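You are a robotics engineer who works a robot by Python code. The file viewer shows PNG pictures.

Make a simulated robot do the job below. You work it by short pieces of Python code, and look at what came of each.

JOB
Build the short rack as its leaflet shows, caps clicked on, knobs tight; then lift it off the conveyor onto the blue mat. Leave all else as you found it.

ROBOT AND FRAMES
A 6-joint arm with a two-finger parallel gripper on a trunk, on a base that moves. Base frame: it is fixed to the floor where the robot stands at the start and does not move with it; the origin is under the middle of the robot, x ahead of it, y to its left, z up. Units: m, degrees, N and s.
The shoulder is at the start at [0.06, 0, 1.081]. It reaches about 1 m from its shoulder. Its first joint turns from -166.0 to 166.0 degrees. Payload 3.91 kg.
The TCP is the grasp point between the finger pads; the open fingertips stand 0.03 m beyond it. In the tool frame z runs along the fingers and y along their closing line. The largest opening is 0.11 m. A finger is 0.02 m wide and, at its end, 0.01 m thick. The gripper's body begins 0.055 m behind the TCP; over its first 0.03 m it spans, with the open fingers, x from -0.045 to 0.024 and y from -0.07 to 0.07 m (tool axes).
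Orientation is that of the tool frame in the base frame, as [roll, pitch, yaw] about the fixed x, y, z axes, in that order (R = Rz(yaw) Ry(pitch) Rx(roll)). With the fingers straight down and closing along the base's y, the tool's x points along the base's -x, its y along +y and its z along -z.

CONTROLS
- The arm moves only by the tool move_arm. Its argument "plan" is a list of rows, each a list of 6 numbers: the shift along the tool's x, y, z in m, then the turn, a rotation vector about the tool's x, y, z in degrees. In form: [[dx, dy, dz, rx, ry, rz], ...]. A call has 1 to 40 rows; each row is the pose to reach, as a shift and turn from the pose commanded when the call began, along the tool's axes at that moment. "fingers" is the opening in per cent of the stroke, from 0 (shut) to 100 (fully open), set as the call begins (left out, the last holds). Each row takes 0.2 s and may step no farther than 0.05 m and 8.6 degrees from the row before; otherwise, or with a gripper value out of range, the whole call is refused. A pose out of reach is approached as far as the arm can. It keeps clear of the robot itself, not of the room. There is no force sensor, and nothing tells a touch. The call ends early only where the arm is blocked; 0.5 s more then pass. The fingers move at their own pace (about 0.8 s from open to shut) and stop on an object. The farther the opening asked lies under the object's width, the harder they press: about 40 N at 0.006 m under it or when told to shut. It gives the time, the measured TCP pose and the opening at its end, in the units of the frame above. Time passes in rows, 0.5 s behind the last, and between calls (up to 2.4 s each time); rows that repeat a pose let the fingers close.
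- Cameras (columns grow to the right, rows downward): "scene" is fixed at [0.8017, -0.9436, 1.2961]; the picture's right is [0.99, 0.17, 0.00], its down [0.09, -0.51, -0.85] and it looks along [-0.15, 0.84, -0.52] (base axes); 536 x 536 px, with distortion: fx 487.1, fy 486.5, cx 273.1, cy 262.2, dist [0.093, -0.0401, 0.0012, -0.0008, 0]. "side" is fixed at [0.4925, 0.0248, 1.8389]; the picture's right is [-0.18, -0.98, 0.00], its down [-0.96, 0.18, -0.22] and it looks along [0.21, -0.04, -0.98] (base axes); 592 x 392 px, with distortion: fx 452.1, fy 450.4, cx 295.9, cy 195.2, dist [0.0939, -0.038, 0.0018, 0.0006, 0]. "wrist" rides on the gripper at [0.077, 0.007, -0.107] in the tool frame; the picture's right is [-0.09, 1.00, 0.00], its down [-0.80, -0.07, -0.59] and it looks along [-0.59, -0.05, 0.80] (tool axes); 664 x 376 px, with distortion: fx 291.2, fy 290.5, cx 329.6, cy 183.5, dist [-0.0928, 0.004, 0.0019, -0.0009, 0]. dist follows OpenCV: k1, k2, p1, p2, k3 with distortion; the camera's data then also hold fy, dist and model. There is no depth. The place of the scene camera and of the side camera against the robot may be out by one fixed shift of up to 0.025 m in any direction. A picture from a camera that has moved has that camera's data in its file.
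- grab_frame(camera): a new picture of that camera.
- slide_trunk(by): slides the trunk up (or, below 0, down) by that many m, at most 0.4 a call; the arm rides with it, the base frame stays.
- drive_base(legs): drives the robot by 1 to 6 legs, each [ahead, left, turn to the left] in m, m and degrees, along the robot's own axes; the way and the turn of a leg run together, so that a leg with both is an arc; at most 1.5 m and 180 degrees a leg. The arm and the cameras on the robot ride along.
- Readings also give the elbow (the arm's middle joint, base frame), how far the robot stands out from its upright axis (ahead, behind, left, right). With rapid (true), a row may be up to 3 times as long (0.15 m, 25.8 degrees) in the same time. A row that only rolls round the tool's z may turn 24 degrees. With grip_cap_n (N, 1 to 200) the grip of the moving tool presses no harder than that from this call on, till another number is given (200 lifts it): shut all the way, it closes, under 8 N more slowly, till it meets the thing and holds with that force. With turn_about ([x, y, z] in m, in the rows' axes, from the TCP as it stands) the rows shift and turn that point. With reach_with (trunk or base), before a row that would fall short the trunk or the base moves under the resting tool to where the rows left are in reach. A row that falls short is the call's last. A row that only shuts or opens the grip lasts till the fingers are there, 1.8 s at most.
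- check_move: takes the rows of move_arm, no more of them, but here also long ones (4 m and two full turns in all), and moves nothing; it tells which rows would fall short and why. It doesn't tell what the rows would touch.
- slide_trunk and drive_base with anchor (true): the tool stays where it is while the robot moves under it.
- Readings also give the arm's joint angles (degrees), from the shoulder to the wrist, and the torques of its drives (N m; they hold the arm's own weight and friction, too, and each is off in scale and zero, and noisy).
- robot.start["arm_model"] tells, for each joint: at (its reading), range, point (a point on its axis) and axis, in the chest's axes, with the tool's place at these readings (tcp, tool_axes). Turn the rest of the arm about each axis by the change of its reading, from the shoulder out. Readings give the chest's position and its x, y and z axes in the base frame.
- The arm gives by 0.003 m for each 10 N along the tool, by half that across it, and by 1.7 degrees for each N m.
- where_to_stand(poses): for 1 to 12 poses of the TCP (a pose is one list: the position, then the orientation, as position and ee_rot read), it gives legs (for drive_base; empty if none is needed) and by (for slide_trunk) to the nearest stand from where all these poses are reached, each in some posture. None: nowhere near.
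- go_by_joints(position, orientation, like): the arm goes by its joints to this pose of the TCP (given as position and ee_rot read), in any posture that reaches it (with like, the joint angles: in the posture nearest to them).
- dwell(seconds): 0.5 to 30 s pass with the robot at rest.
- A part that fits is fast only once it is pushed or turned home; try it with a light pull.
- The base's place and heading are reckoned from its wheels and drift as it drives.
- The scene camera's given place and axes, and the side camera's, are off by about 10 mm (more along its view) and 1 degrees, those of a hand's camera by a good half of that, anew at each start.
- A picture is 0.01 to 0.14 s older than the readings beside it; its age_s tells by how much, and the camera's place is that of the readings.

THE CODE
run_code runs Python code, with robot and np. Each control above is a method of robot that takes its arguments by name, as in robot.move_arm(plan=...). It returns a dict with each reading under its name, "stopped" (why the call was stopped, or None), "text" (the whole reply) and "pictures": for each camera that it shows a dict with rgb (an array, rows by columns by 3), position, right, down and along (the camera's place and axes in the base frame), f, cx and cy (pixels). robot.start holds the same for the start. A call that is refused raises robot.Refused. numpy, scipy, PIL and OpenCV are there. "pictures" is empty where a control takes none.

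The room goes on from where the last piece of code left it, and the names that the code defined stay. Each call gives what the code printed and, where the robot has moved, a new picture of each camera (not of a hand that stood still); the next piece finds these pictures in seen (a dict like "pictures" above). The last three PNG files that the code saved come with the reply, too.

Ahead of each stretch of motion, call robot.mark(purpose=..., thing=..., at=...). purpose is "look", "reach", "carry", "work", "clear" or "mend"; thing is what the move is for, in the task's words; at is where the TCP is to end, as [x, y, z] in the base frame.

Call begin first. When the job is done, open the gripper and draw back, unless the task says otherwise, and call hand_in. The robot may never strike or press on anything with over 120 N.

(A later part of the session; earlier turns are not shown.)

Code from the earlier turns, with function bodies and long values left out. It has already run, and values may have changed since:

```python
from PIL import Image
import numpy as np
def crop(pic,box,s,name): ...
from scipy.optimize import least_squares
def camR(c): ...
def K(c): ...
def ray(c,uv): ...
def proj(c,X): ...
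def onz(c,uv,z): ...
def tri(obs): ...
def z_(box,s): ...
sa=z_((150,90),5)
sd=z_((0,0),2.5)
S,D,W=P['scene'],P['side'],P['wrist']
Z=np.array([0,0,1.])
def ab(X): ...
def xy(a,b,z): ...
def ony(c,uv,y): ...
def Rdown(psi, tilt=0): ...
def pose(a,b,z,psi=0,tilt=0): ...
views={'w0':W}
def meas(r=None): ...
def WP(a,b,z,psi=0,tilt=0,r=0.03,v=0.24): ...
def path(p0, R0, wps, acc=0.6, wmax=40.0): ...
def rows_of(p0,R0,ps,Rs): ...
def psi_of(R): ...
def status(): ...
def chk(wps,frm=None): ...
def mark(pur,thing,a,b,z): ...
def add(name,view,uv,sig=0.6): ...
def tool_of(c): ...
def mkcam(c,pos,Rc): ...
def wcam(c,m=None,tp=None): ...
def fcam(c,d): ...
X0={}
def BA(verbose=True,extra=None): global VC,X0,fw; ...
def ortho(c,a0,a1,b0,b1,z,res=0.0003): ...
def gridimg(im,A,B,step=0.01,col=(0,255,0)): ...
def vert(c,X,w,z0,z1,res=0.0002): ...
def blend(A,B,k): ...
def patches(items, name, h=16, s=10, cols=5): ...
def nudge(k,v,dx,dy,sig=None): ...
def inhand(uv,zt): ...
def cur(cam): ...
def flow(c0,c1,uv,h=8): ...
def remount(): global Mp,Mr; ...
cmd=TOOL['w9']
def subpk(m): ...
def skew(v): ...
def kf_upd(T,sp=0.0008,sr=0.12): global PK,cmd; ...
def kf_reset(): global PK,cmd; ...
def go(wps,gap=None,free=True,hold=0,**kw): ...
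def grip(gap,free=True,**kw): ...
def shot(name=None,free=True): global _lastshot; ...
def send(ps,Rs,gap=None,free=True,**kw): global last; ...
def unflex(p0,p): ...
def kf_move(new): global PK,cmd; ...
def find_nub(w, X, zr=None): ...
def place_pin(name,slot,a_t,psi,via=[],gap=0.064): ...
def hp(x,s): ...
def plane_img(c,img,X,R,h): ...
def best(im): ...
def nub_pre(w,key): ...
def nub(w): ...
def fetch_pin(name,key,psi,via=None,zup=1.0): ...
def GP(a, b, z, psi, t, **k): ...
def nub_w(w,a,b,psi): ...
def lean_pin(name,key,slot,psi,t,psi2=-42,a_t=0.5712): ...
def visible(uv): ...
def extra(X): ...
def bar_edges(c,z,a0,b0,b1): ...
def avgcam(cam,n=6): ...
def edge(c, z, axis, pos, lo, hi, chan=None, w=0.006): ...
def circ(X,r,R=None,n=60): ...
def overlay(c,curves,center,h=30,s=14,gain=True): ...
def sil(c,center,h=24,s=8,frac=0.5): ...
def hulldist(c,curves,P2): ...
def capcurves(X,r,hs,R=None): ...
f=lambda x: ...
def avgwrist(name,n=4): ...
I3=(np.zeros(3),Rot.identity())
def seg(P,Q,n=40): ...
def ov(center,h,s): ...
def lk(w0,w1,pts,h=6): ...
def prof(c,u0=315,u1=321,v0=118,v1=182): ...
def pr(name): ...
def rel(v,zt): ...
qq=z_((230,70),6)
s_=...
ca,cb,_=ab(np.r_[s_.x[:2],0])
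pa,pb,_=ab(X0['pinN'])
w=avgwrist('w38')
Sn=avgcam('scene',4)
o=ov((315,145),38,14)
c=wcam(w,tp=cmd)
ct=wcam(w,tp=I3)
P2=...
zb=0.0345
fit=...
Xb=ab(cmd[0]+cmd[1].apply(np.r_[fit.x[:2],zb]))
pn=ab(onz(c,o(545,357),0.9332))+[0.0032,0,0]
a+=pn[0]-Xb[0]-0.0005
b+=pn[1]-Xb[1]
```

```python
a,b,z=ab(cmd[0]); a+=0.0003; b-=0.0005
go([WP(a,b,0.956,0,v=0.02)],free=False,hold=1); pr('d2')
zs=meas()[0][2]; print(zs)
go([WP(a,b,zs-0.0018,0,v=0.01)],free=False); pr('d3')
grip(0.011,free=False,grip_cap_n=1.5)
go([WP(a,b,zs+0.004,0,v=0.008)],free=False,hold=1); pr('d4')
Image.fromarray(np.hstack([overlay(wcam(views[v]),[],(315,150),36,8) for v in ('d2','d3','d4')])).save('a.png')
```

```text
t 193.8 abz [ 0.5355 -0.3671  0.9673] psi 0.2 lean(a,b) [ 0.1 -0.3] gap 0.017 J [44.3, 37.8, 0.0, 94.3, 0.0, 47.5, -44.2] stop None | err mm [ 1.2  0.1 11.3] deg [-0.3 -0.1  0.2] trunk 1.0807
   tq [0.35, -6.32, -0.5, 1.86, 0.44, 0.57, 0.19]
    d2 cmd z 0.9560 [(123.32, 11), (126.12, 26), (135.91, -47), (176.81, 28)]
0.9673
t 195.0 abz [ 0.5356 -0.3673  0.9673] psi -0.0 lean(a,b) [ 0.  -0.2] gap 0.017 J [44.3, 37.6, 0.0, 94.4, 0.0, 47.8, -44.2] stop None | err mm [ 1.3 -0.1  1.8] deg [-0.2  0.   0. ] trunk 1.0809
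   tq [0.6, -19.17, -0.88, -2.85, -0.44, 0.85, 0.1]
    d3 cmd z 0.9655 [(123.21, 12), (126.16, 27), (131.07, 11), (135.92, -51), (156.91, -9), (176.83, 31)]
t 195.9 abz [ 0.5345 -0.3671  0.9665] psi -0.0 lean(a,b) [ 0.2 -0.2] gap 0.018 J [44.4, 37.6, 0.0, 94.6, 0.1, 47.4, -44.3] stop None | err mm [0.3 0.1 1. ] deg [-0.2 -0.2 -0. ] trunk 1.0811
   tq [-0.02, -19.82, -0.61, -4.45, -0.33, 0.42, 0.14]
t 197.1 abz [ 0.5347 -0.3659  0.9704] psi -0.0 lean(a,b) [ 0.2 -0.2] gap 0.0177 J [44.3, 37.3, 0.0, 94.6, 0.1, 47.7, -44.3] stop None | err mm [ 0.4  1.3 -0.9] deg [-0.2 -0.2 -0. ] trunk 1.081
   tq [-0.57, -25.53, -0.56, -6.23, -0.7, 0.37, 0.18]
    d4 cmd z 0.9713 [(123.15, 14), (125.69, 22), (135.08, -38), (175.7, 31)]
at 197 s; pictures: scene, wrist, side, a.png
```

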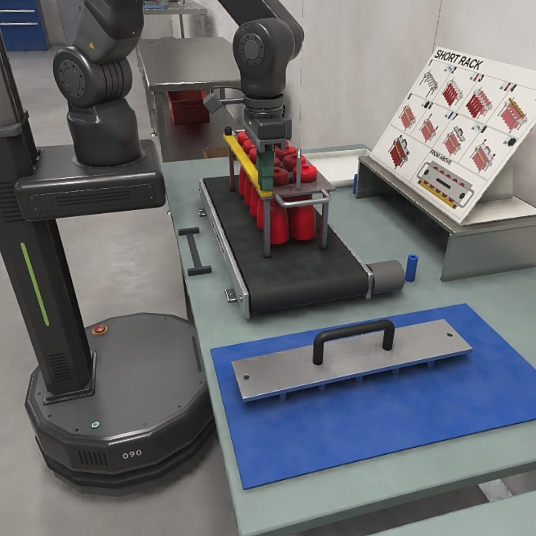

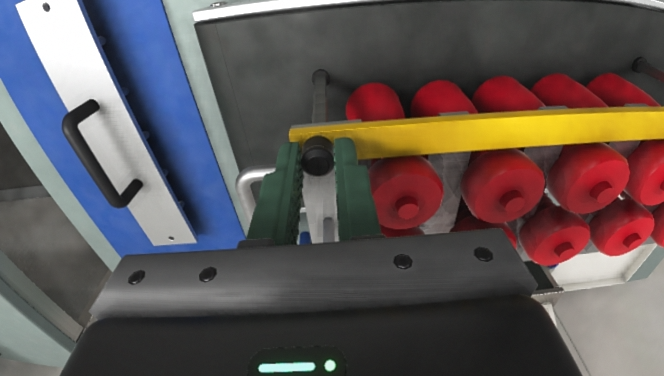

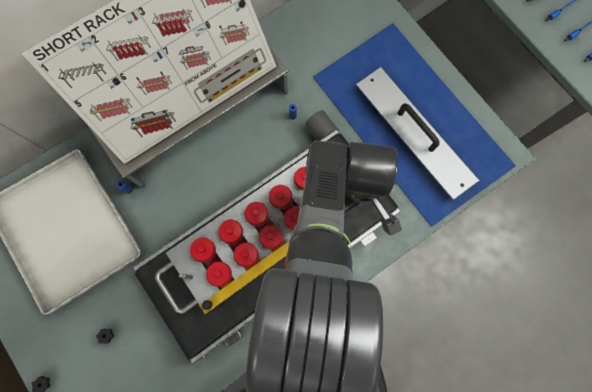

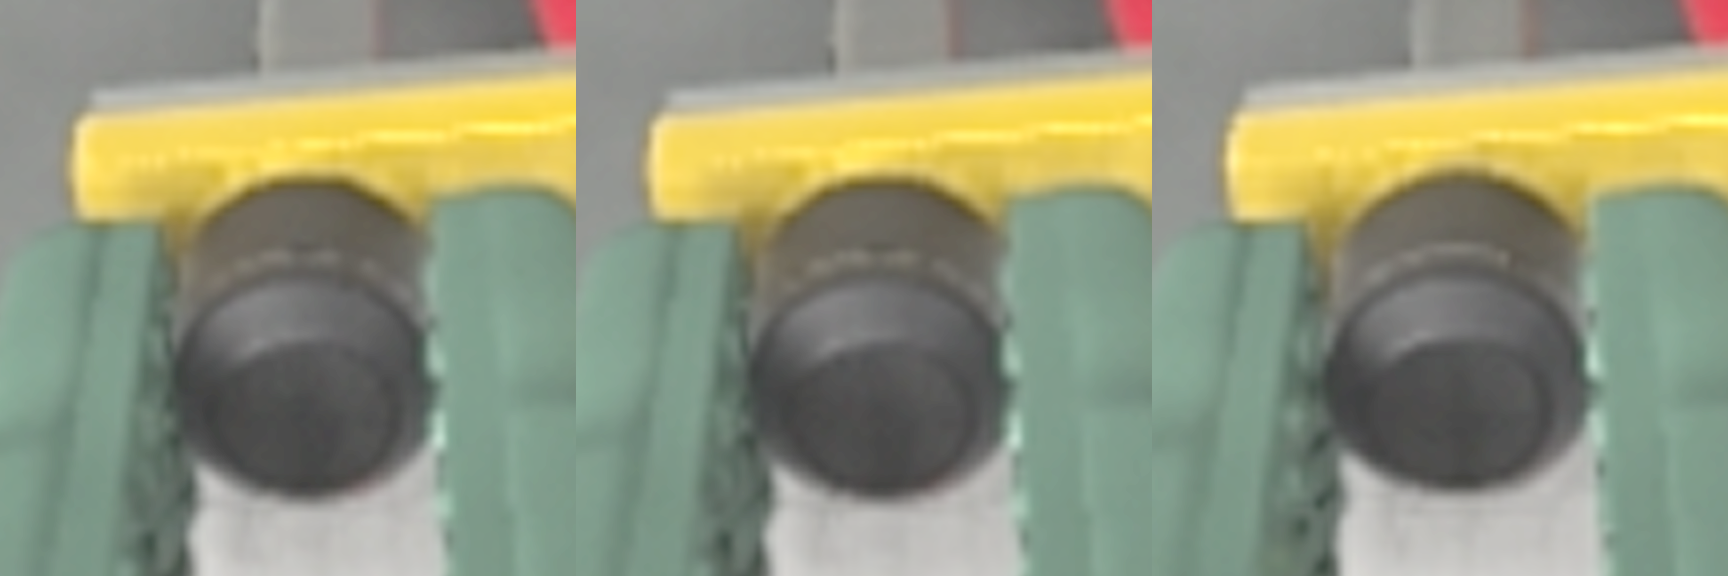

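```python
l1=z_((360,30),6); l2=z_((10,0),5); qa=z_((190,110),6); qb=z_((170,110),5)
print('shelf FL',*[f for f in (lambda r:(ab(r[0]),r[1]))(tri([(VC['S'],sa(1047,338)),(VC['D'],l2(566,888)),(VC['w3'],qa(898,583))]))])
print('shelf FR',*[f for f in (lambda r:(ab(r[0]),r[1]))(tri([(VC['S'],l1(545,1228)),(VC['D'],l2(1392,352)),(VC['w1'],qb(368,548))]))])
print('foot FL',ab(onz(VC['w3'],qa(843,315),0.718)),ab(onz(VC['w3'],qa(868,295),0.718)))
for u,v in (((463,97),(57,264)),((57,757),(573,818)),((601,1160),(1333,330))): print('leaflet',ab(tri([(VC['S'],l1(*u)),(VC['D'],l2(*v))])[0]))
print('motor',ab(onz(VC['D'],sd(765,315),0.76)),ab(onz(VC['D'],sd(805,278),0.76)))
print(ab(X0['spacerN']),ab(X0['spacerF']))
# gripper body in the tool frame, from the wrist picture
ct=wcam(W,tp=I3)
def onx(c,uv,x):
    d=ray(c,uv); return c['position']+d*(x-c['position'][0])/d[0]
for uv in [(124,255),(503,229),(96,304),(533,284)]: print(uv,onz(ct,uv,-0.055),onx(ct,uv,0.02))
Sn=avgcam('scene',4); crop(Sn,(190,0,320,200),6,'a.png')
```

```text
shelf FL [0.892  0.0016 0.8328] [array([-1. ,  0.5]), array([ 0.1, -0.4]), array([1.2, 1.4])]
shelf FR [ 0.8892 -0.4568  0.8353] [array([ 2.5, -1.4]), array([0.4, 0.9]), array([ 0.3, -1.5])]
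foot FL [ 0.8911 -0.0121  0.718 ] [ 0.8921 -0.0037  0.718 ]
leaflet [ 1.0629 -0.0186  1.1037]
leaflet [ 0.9138 -0.019   0.8427]
leaflet [ 0.9135 -0.4386  0.8444]
motor [ 0.7745 -0.4276  0.76  ] [ 0.7833 -0.484   0.76  ]
[ 0.8298 -0.4262  0.774 ] [0.9067 0.0258 0.774 ]
(124, 255) [ 0.0226 -0.0541 -0.055 ] [ 0.02   -0.0569 -0.0527]
(503, 229) [ 0.022   0.0554 -0.055 ] [ 0.02    0.0569 -0.0533]
(96, 304) [-0.0036 -0.0816 -0.055 ] [ 0.02   -0.0562 -0.0697]
(533, 284) [-0.0081  0.0755 -0.055 ] [ 0.02    0.0557 -0.0717]
at 197 s; pictures: a.png
```

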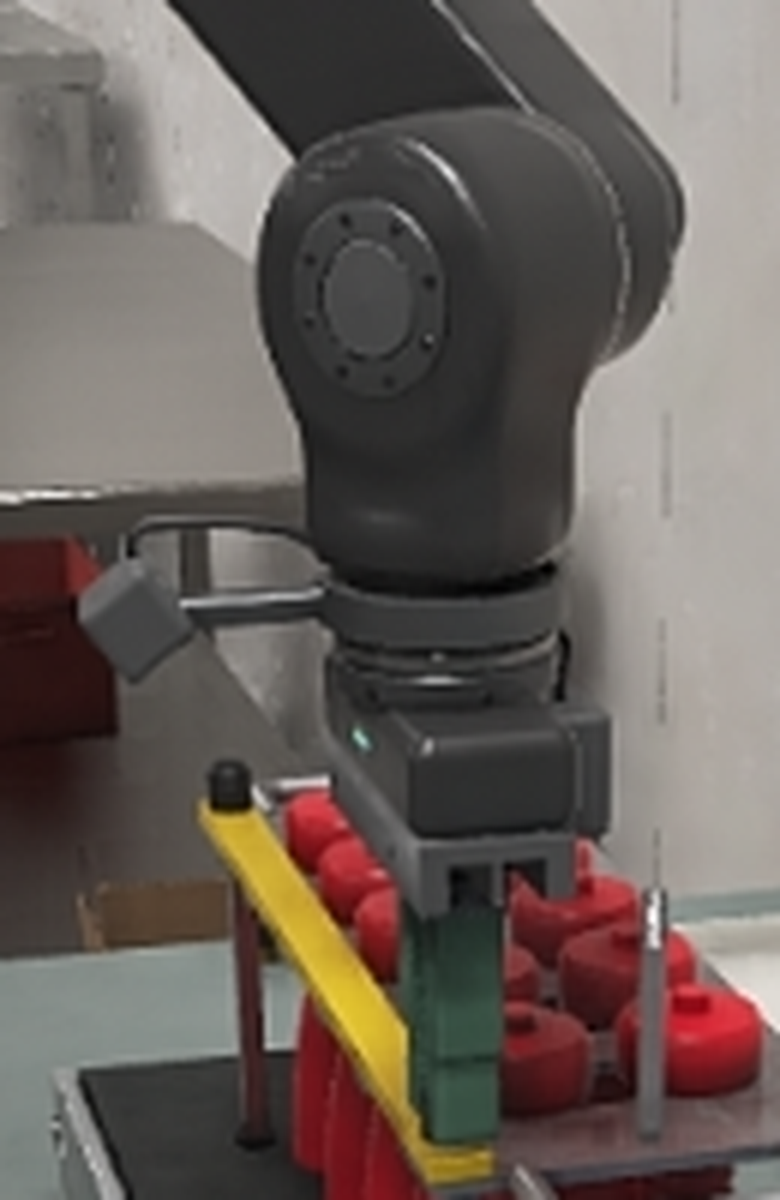

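```python
a,b,z=ab(cmd[0])
mark('clear','second black cap',a,b,1.04)
grip(0.036,free=False)
pr('d5')
sa_,sb_,_=ab(X0['spacerN'])
mark('reach','right blue spacer',sa_,sb_,0.786)
go([WP(a,b,1.05,0,r=0.02,v=0.15),WP(0.70,-0.41,1.05,0,r=0.06),WP(sa_-0.005,sb_,0.92,0,r=0.04),WP(sa_,sb_,0.815,0,v=0.12)],gap=0.036,grip_cap_n=200)
w=shot('w39'); c=wcam(w,tp=cmd); print(proj(c,X0['spacerN']))
Xs=X0['spacerN']
Image.fromarray(overlay(c,[circ(Xs,0.009),circ(Xs,0.0045),circ(Xs-0.056*Z,0.009)],(320,135),40,13)).save('a.png')
Sn=avgcam('scene',4); crop(Sn,(215,115,305,210),10,'b.png')
```

```text
t 197.9 abz [ 0.5352 -0.3654  0.9702] psi -0.0 lean(a,b) [ 0.1 -0.1] gap 0.0357 J [44.3, 37.2, 0.0, 94.5, 0.0, 48.0, -44.3] stop None | err mm [ 0.9  1.8 -1.1] deg [-0.1 -0.1 -0. ] trunk 1.0811
   tq [0.34, -21.95, -0.54, -6.7, -0.56, 0.16, 0.09]
    d5 cmd z 0.9713 [(121.13, 14), (124.13, 27), (130.92, -34), (133.81, -34), (174.03, 36)]
t 201.4 abz [ 0.8321 -0.4247  0.8147] psi -0.0 lean(a,b) [ 0.1 -0.1] gap 0.0357 J [31.2, 77.6, 0.0, 37.9, 0.0, 64.1, -31.1] stop None | err mm [ 2.3  1.5 -0.3] deg [-0.1 -0.1 -0. ] trunk 1.0801
   tq [-0.17, -38.54, -0.5, -8.1, -0.78, 0.02, 0.19]
[[315.0533 143.0248]]
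at 201 s; pictures: scene, wrist, side, a.png, b.png
```

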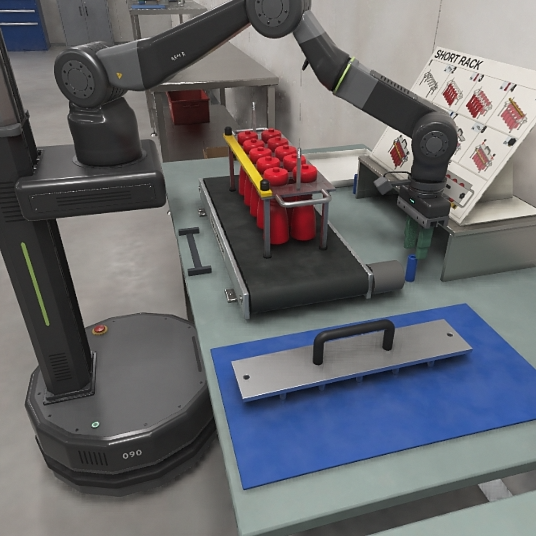

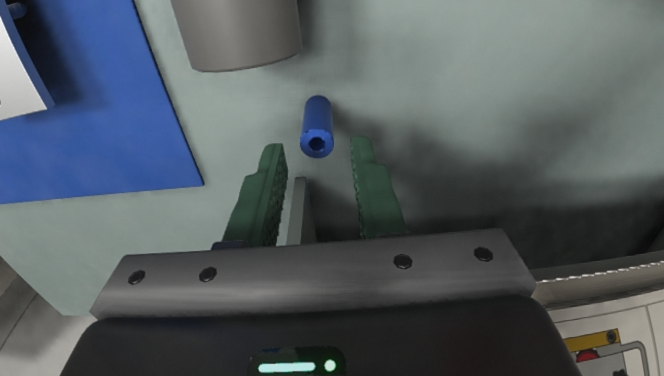

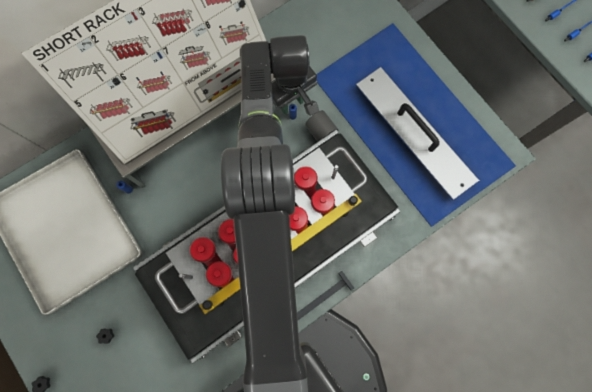

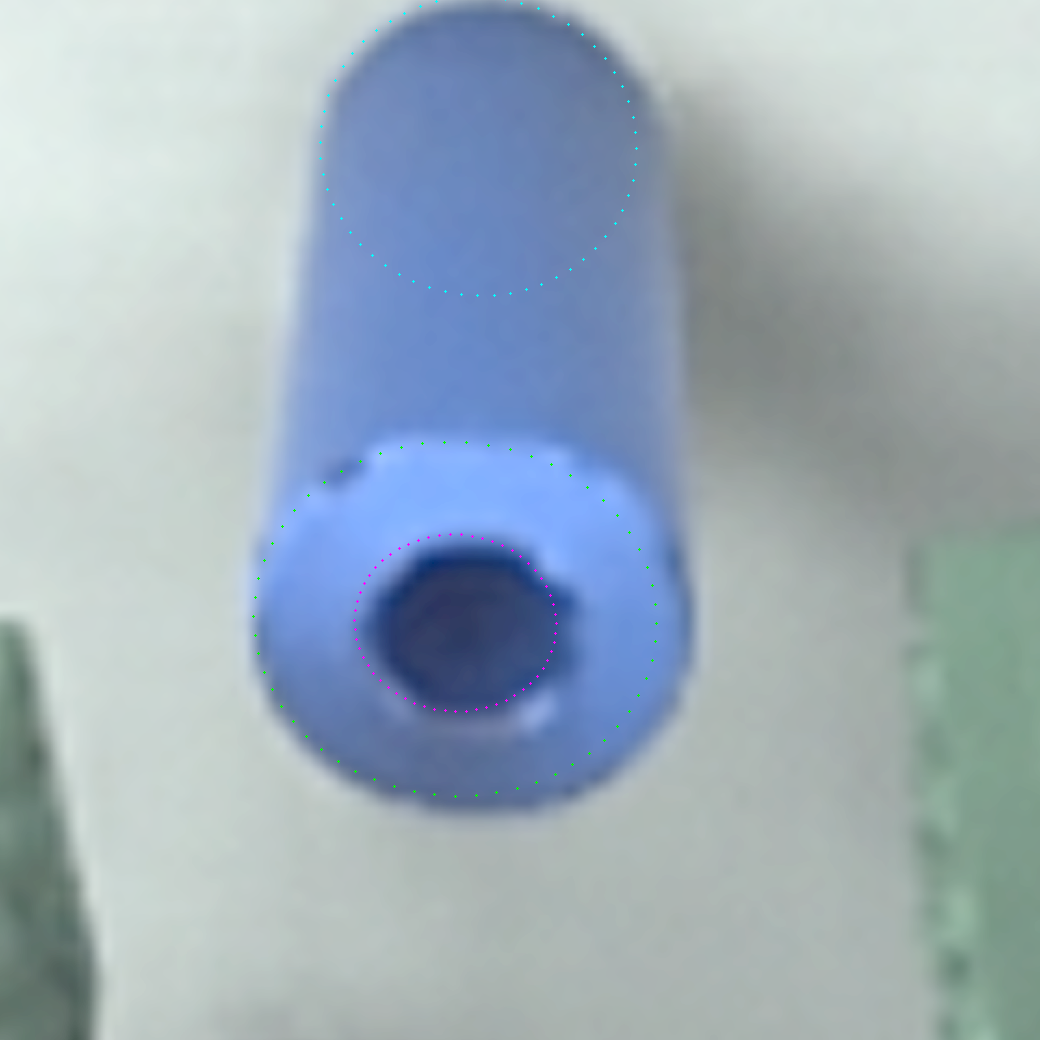

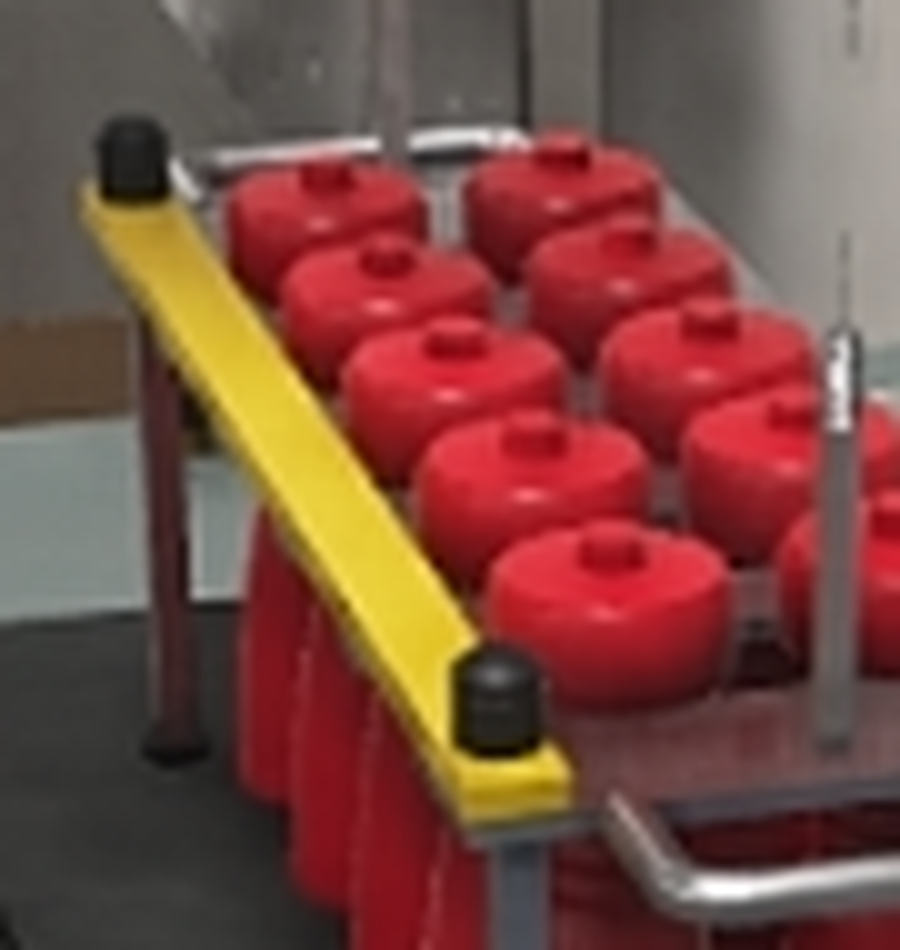

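```python
o=ov((320,135),40,13)
def fit_tube(c,P2,z0,z1,x0,r0=0.0098):
    s_=least_squares(lambda x:hulldist(c,[circ(np.r_[x[:2],z0],x[2]),circ(np.r_[x[:2],z1],x[2])],P2),np.r_[x0[:2],r0],x_scale=0.001); print('tube',ab(np.r_[s_.x[:2],0]),s_.x[2],np.round(s_.fun,1)); return s_.x
x=fit_tube(c,np.array([o(*p) for p in [(490,0),(335,90),(660,110),(285,380),(685,370),(252,610),(695,620),(475,816),(320,755),(630,762)]]),0.718,0.773,Xs)
sa_,sb_,_=ab(np.r_[x[:2],0])
mark('reach','right blue spacer',sa_,sb_,0.784)
go([WP(sa_,sb_,0.803,0,r=0.004,v=0.08),WP(sa_,sb_,0.784,0,v=0.08)])
grip(0.013)
shot('w40',free=False); zg=meas()[0][2]
ra,rb,_=ab(X0['rodtopN'])
mark('carry','right blue spacer',ra,rb,1.083)
go([WP(sa_-0.003,sb_,0.90,0,r=0.06,v=0.2),WP(0.72,-0.41,1.10,0,r=0.06),WP(ra,rb,1.10,0,r=0.015),WP(ra,rb,1.083,0,v=0.06)])
shot(); w=avgwrist('w41'); c=wcam(w,tp=cmd)
Xb=cmd[0]+cmd[1].apply([0,0,0.066]); Xr=X0['rodtopN']
Image.fromarray(overlay(c,[np.vstack([circ(Xb,0.01),circ(Xb+0.055*Z,0.01)]),np.vstack([circ(Xr,0.003),circ(Xr-0.02*Z,0.004),circ(Xr-0.0795*Z,0.004)])],(320,135),65,8)).save('a.png')
Sn=avgcam('scene',4); Image.fromarray(overlay(Sn,[np.vstack([circ(Xb,0.01),circ(Xb+0.03*Z,0.01)]),np.vstack([circ(Xr,0.003),circ(Xr-0.02*Z,0.004)])],proj(Sn,Xr+0.01*Z)[0],25,16)).save('b.png')
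```

```text
tube [ 0.8307 -0.4254  0.    ] 0.009936600150909887 [-0.4 -0.   0.   0.1  0.3  0.3 -0.1 -0.1 -0.2 -0.1]
t 202.5 abz [ 0.8309 -0.4263  0.7833] psi -0.0 lean(a,b) [ 0.1 -0.1] gap 0.0357 J [31.3, 80.5, 0.0, 36.9, 0.0, 62.3, -31.2] stop None | err mm [ 0.2 -0.9 -0.7] deg [-0.1 -0.1 -0. ] trunk 1.0801
   tq [0.04, -38.39, -0.63, -7.43, -0.77, -0.01, 0.12]
t 203.2 abz [ 0.8311 -0.4262  0.7837] psi 0.1 lean(a,b) [ 0.1 -0.2] gap 0.0185 J [31.3, 80.5, 0.0, 36.8, 0.0, 62.4, -31.2] stop None | err mm [ 0.3 -0.4 -0.1] deg [-0.17 -0.08  0.1 ] trunk 1.0801
   tq [0.17, -37.93, -0.41, -7.54, -0.7, 0.05, 0.15]
t 206.2 abz [ 0.5987 -0.3704  1.082 ] psi 0.1 lean(a,b) [ 0.  -0.1] gap 0.0181 J [39.6, 32.1, 0.0, 80.1, 0.0, 67.7, -39.5] stop None | err mm [-0.7 -3.7 -1. ] deg [-0.1 -0.   0.1] trunk 1.0798
   tq [0.19, -22.77, -0.69, -8.4, -0.82, 0.18, 0.16]
at 206 s; pictures: scene, wrist, side, a.png, b.png
```

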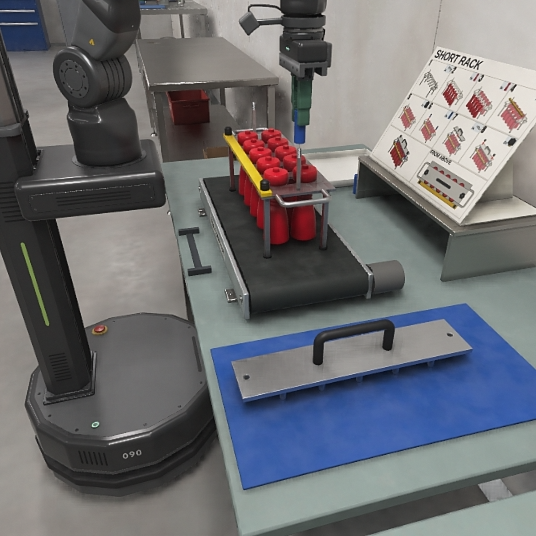

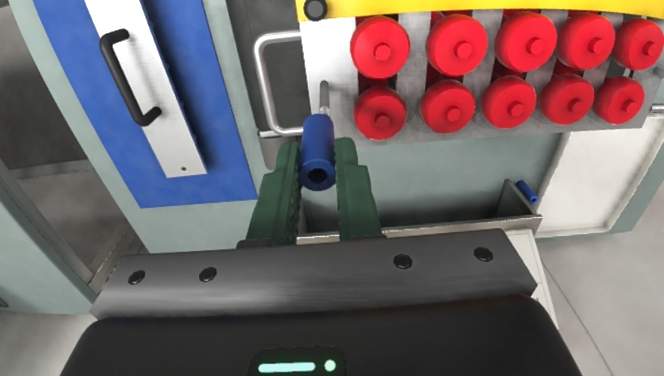

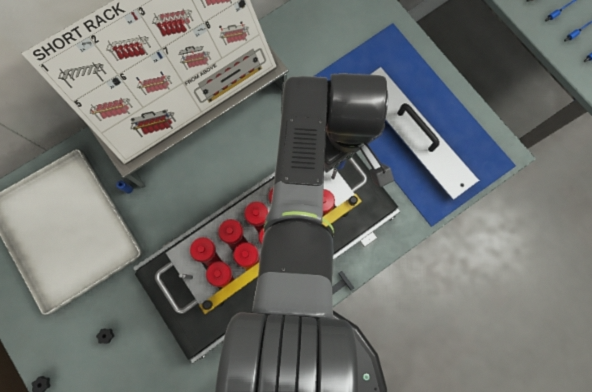

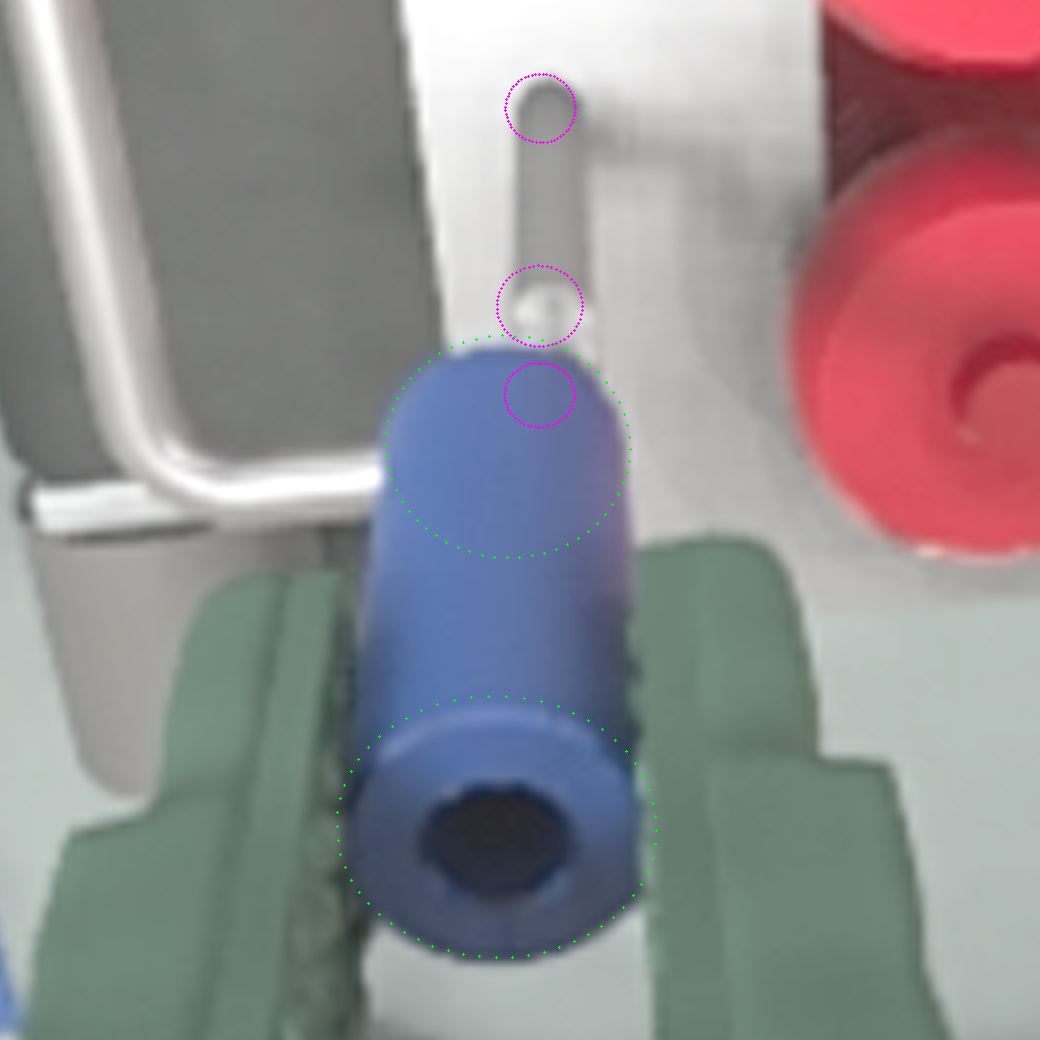

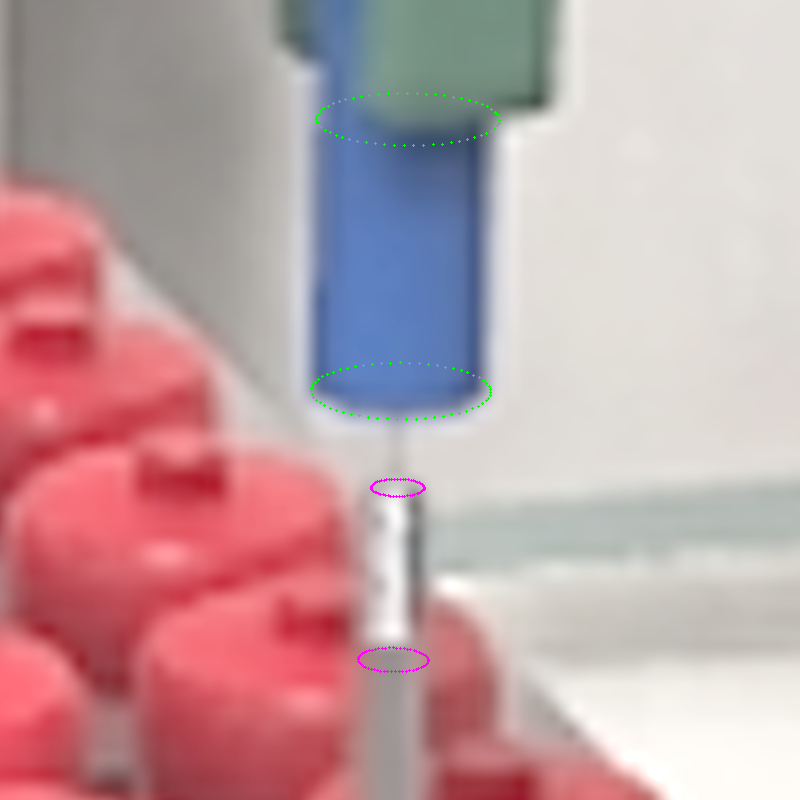

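```python
XB=ab(Xb); print('spacer',XB,'rod',ab(Xr),'cmd',ab(cmd[0]))
a,b,z=ab(cmd[0]); a+=ab(Xr)[0]-XB[0]; b+=ab(Xr)[1]+0.0008-XB[1]-0.0002
mark('carry','right blue spacer',a,b,0.992)
go([WP(a,b,1.076,0,v=0.04)])
def rodview(name,Xr,off=(0,0,0.066),r=0.0095):
    shot(); w=avgwrist(name); c=wcam(w,tp=cmd); Xb=cmd[0]+cmd[1].apply(off); print('part',ab(Xb),'rod',ab(Xr))
    t1=overlay(c,[circ(Xb,r),np.vstack([circ(Xr-0.02*Z,0.0036),circ(Xr-0.0795*Z,0.0036)])],proj(c,Xr-0.02*Z)[0],33,12)
    Sn=avgcam('scene',4); t2=overlay(Sn,[circ(Xb,r),np.vstack([circ(Xr,0.003),circ(Xr-0.02*Z,0.004)])],proj(Sn,Xr)[0],18,22)
    Image.fromarray(np.hstack([t1,t2])).save('a.png')
rodview('w42',Xr)
```

```text
spacer [ 0.5987 -0.3691  1.0166] rod [ 0.5994 -0.3666  1.0047] cmd [ 0.5987 -0.3691  1.0826]
t 207.2 abz [ 0.5977 -0.366   1.0782] psi -0.3 lean(a,b) [-0. -0.] gap 0.0181 J [39.1, 32.2, 0.0, 81.1, 0.0, 66.7, -38.6] stop None | err mm [-1.7  0.   2.2] deg [-0.   0.  -0.3] trunk 1.0798
   tq [0.21, -22.89, -0.4, -7.9, -0.82, 0.03, 0.11]
part [ 0.5988 -0.3658  1.0108] rod [ 0.5994 -0.3666  1.0047]
at 207 s; pictures: scene, wrist, side, a.png
```

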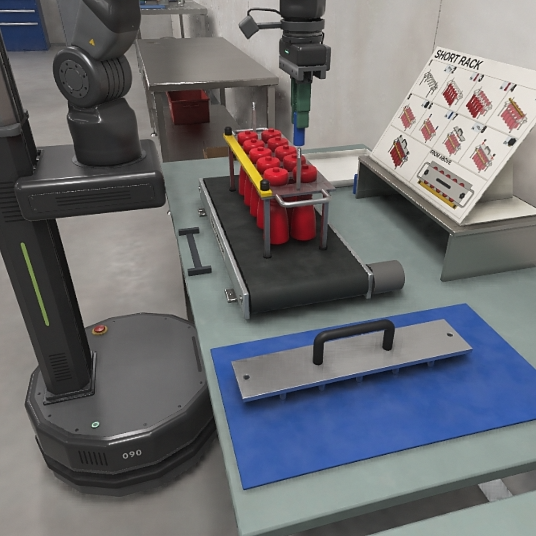

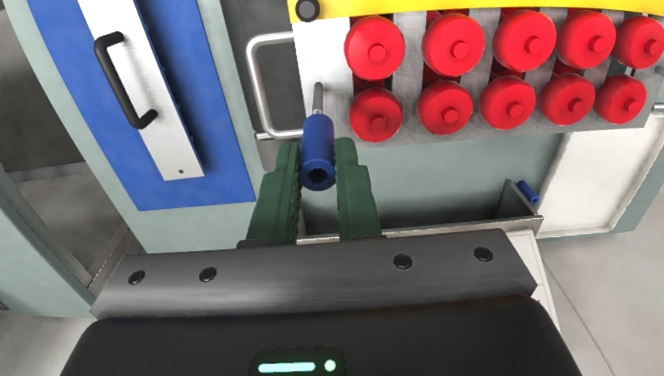

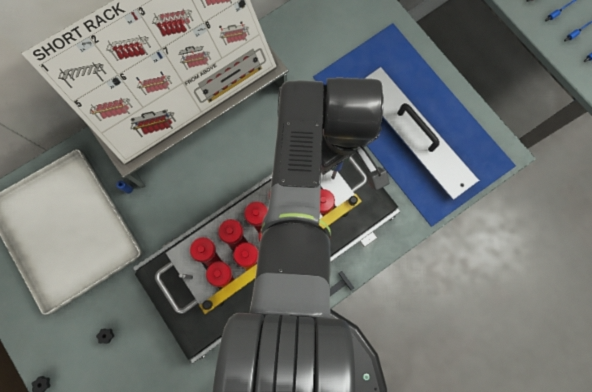

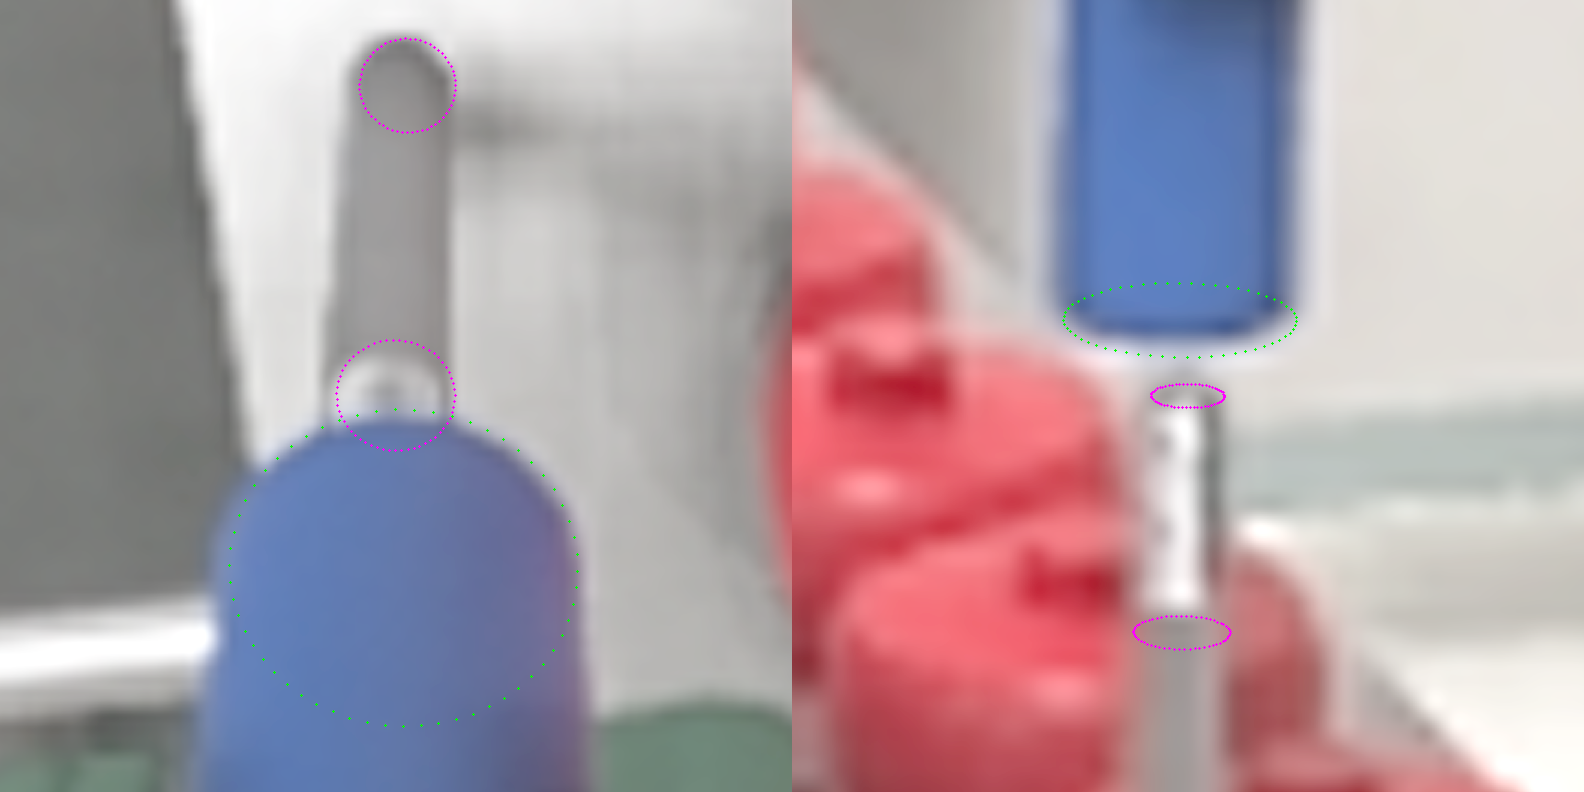

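```python
def slide_on(a,b,z_eng,z_end,psi,t=0,P=WP):
    z=ab(cmd[0])[2]
    go([P(a,b,z_eng+0.013,psi,t,r=0.001,v=0.03),P(a,b,z_eng,psi,t,v=0.03)],free=False)
    e=meas()[0][2]-cmd[0][2]
    if e>0.004: raise RuntimeError('not entered %.4f'%e)
    go([P(a,b,z_end+0.008,psi,t,r=0.002,v=0.07),P(a,b,z_end,psi,t,v=0.03)],free=False)
a,b,z=ab(cmd[0]); a+=0.0006; b-=0.0008
slide_on(a,b,1.060,0.9922,0)
w=shot('w43',free=False)
```

```text
t 208.1 abz [ 0.6001 -0.3641  1.0601] psi -0.3 lean(a,b) [-0. -0.] gap 0.0181 J [39.1, 33.5, 0.0, 82.1, 0.0, 64.4, -38.5] stop None | err mm [0.7 2.4 0.1] deg [-0.   0.  -0.3] trunk 1.0798
   tq [0.16, -23.05, -0.14, -7.9, -0.65, 0.13, 0.05]
t 209.7 abz [ 0.5993 -0.3656  0.9944] psi -0.3 lean(a,b) [-0.  -0.1] gap 0.0181 J [39.1, 38.9, 0.0, 86.0, -0.1, 54.9, -38.4] stop None | err mm [-0.2  0.9  2.2] deg [-0.1  0.  -0.3] trunk 1.0798
   tq [-1.44, -23.27, -0.41, -5.76, 0.05, 0.58, 0.11]
at 210 s; pictures: scene, wrist, side
```

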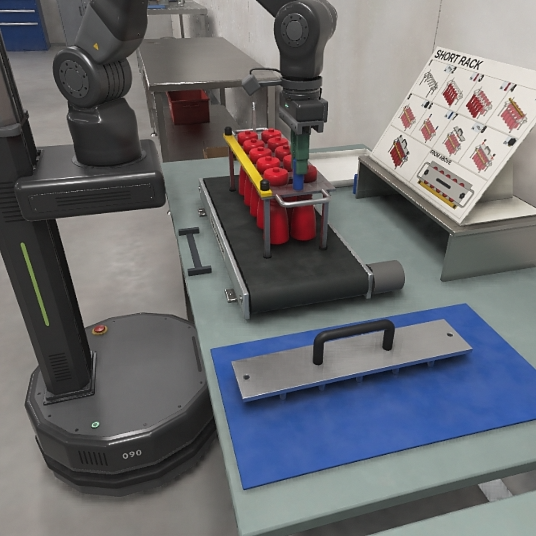

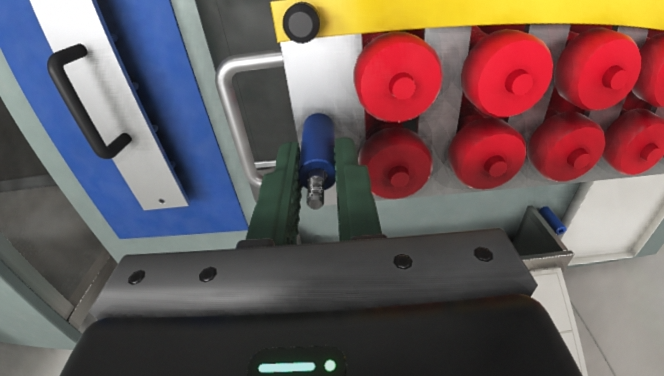

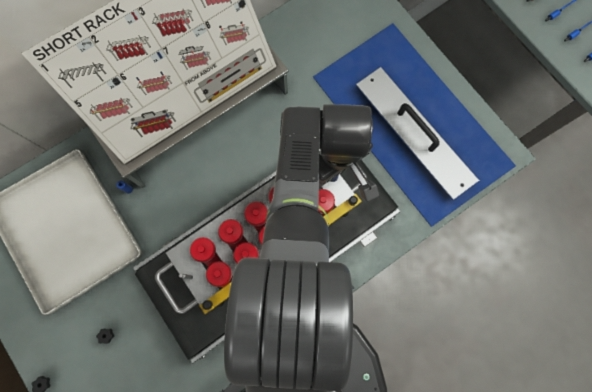

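```python
a,b,z=ab(cmd[0])
mark('clear','right blue spacer',a,b,1.05)
grip(0.036)
fa,fb,_=ab(X0['spacerF'])
way=[WP(a,b,1.055,0,r=0.02,v=0.15),GP(0.78,-0.05,1.04,-60,10,r=0.08),GP(fa-0.01,fb+0.015,0.92,-90,15,r=0.05),GP(fa,fb,0.85,-90,15,r=0.02,v=0.15),GP(fa,fb,0.817,-90,15,v=0.1)]
chk(way+[GP(fa,fb,0.783,-90,15)])
mark('reach','left blue spacer',fa,fb,0.786)
go(way)
w=shot('w44'); c=wcam(w,tp=cmd); Xs=X0['spacerF']; ce=np.round(proj(c,Xs-0.02*Z)[0]); print(ce)
Image.fromarray(overlay(c,[circ(Xs,0.0095),circ(Xs,0.0045),circ(Xs-0.056*Z,0.0095)],ce,45,12)).save('a.png')
```

```text
t 210.5 abz [ 0.6003 -0.3651  0.9929] psi 0.2 lean(a,b) [ 0. -0.] gap 0.0362 J [39.1, 39.2, 0.0, 85.8, 0.0, 55.0, -38.9] stop None | err mm [0.9 1.4 0.7] deg [-0.  -0.   0.2] trunk 1.0798
   tq [-0.37, -25.26, -0.78, -6.53, -0.68, 0.08, 0.15]
every row is in reach
t 215.3 abz [0.9084 0.0323 0.8196] psi -90.0 lean(a,b) [  0.1 -14.9] gap 0.0362 J [-12.6, 71.5, 0.0, 56.7, -17.8, 56.4, 113.5] stop None | err mm [1.6 1.3 1.2] deg [-0.1  -0.1   0.03] trunk 1.0803
   tq [0.56, -35.6, -0.54, -6.3, -0.87, 0.04, 0.14]
[315. 113.]
at 215 s; pictures: scene, wrist, side, a.png
```

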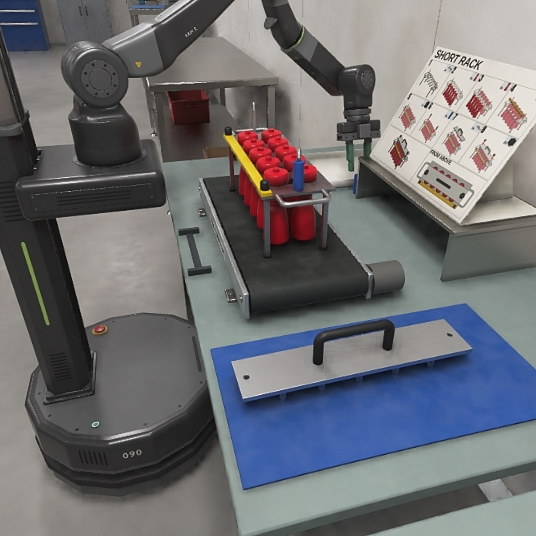

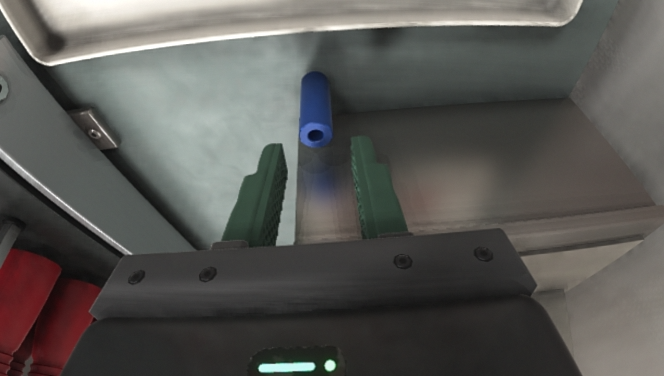

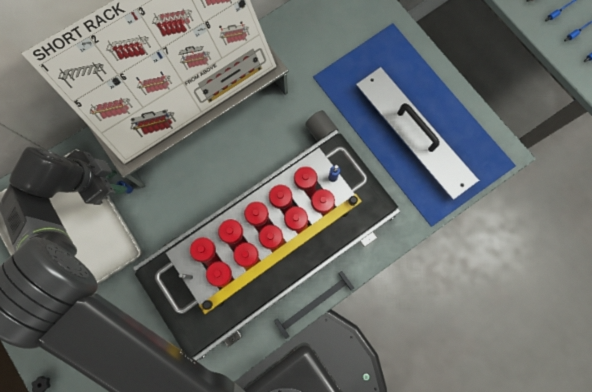

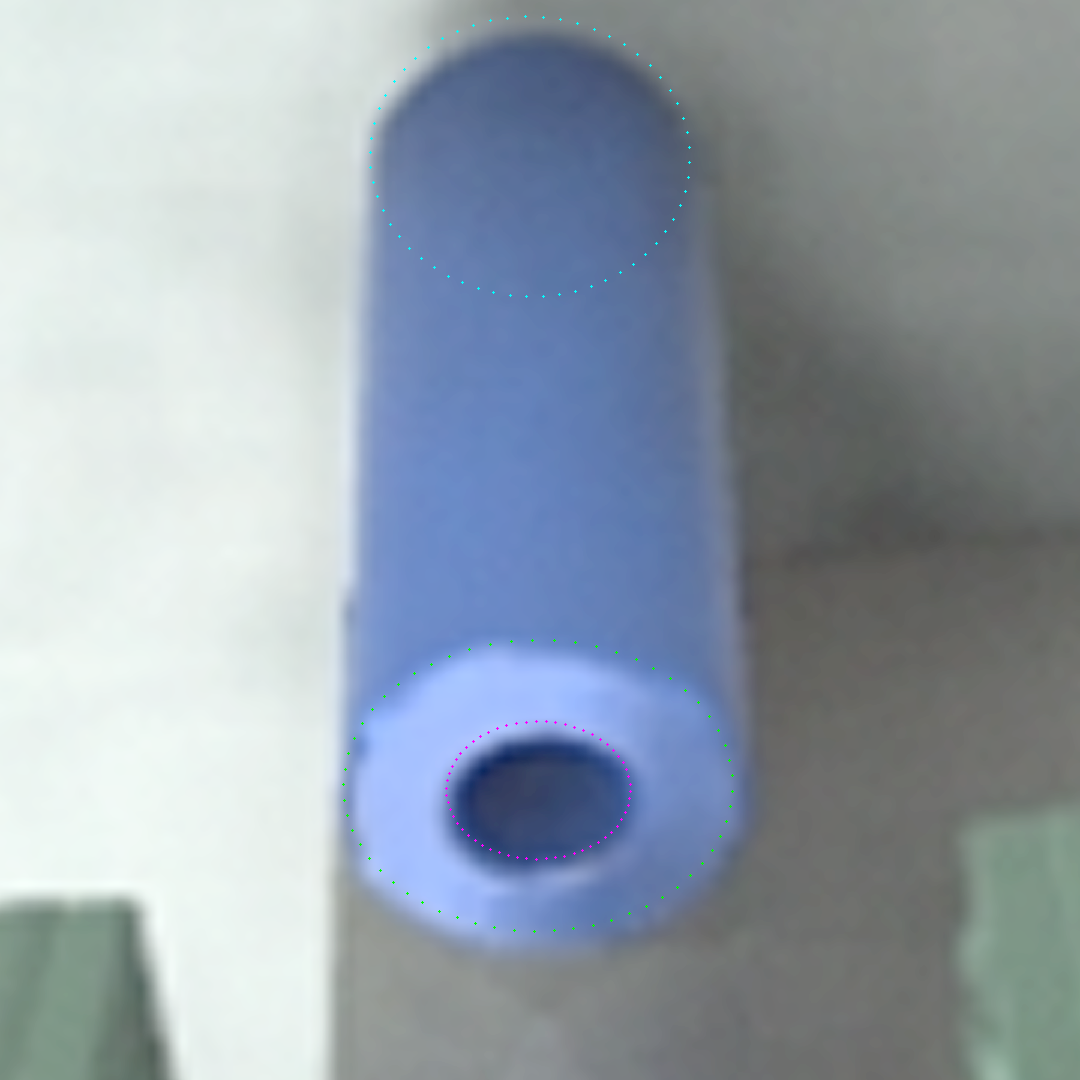

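```python
fa+=0.0003; fb-=0.0005
mark('reach','left blue spacer',fa,fb,0.783)
go([GP(fa,fb,0.800,-90,15,r=0.004,v=0.08),GP(fa,fb,0.782,-90,15,v=0.08)])
grip(0.013)
shot('w45',free=False)
offF=cmd[1].inv().apply(xy(fa,fb,0.7185)-cmd[0]); print(offF,ab(cmd[0]))
ra,rb,_=ab(X0['rodtopF'])
mark('carry','left blue spacer',ra,rb,1.077)
go([GP(fa-0.003,fb+0.008,0.87,-90,15,r=0.05,v=0.2),GP(0.72,0.01,1.095,-90,15,r=0.06),GP(ra,rb,1.095,-90,15,r=0.015),GP(ra,rb,1.077,-90,15,v=0.06)])
Xr=X0['rodtopF']
def rodview(name,Xr,off=(0,0,0.066),r=0.0095):
    shot(); w=avgwrist(name); c=wcam(w,tp=cmd); Xb=cmd[0]+cmd[1].apply(off); print('part',ab(Xb),'rod',ab(Xr))
    t1=overlay(c,[np.vstack([circ(Xb,r),circ(Xb+0.055*Z,r)]),np.vstack([circ(Xr-0.02*Z,0.0036),circ(Xr-0.0795*Z,0.0036)])],proj(c,Xr+0.0*Z)[0],66,6)
    Sn=avgcam('scene',4); t2=overlay(Sn,[circ(Xb,r),np.vstack([circ(Xr,0.003),circ(Xr-0.02*Z,0.004)])],proj(Sn,Xr)[0],18,22)
    Image.fromarray(np.hstack([t1,t2])).save('a.png')
    Image.fromarray(overlay(c,[circ(Xb,r),np.vstack([circ(Xr-0.02*Z,0.0036),circ(Xr-0.0795*Z,0.0036)])],proj(c,Xr-0.025*Z)[0],42,12)).save('b.png')
rodview('w46',Xr,offF)
```

```text
t 216.3 abz [0.9079 0.0284 0.7838] psi -89.9 lean(a,b) [  0.2 -14.9] gap 0.0362 J [-12.3, 74.9, 0.0, 56.1, -18.4, 53.6, 114.3] stop None | err mm [ 0.8 -2.1  0.4] deg [-0.1  -0.19  0.05] trunk 1.0803
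   tq [-0.02, -34.42, -0.78, -5.86, -0.86, 0.04, 0.18]
t 217.1 abz [0.9076 0.0289 0.7836] psi -90.0 lean(a,b) [  0.1 -14.9] gap 0.0186 J [-12.4, 74.9, 0.0, 56.0, -18.4, 53.7, 114.3] stop None | err mm [ 0.2 -0.7  0.1] deg [-0.07 -0.05  0.02] trunk 1.0803
   tq [0.07, -35.29, -0.28, -6.15, -0.79, 0.18, 0.15]
[ 0.0129 -0.0005  0.0639] [0.9074 0.0295 0.7836]
t 220.4 abz [ 0.6005 -0.0111  1.0811] psi -90.2 lean(a,b) [ -0.3 -14.7] gap 0.0184 J [-16.8, 15.4, 0.0, 108.9, -16.2, 61.3, 115.6] stop None | err mm [1.1 0.  2.7] deg [ 0.1   0.29 -0.18] trunk 1.0802
   tq [-0.18, -12.38, -0.37, -6.89, -0.85, 0.11, 0.14]
part [ 0.5995 -0.0148  1.0156] rod [ 0.5994 -0.0163  1.0047]
at 220 s; pictures: scene, wrist, side, a.png, b.png
```

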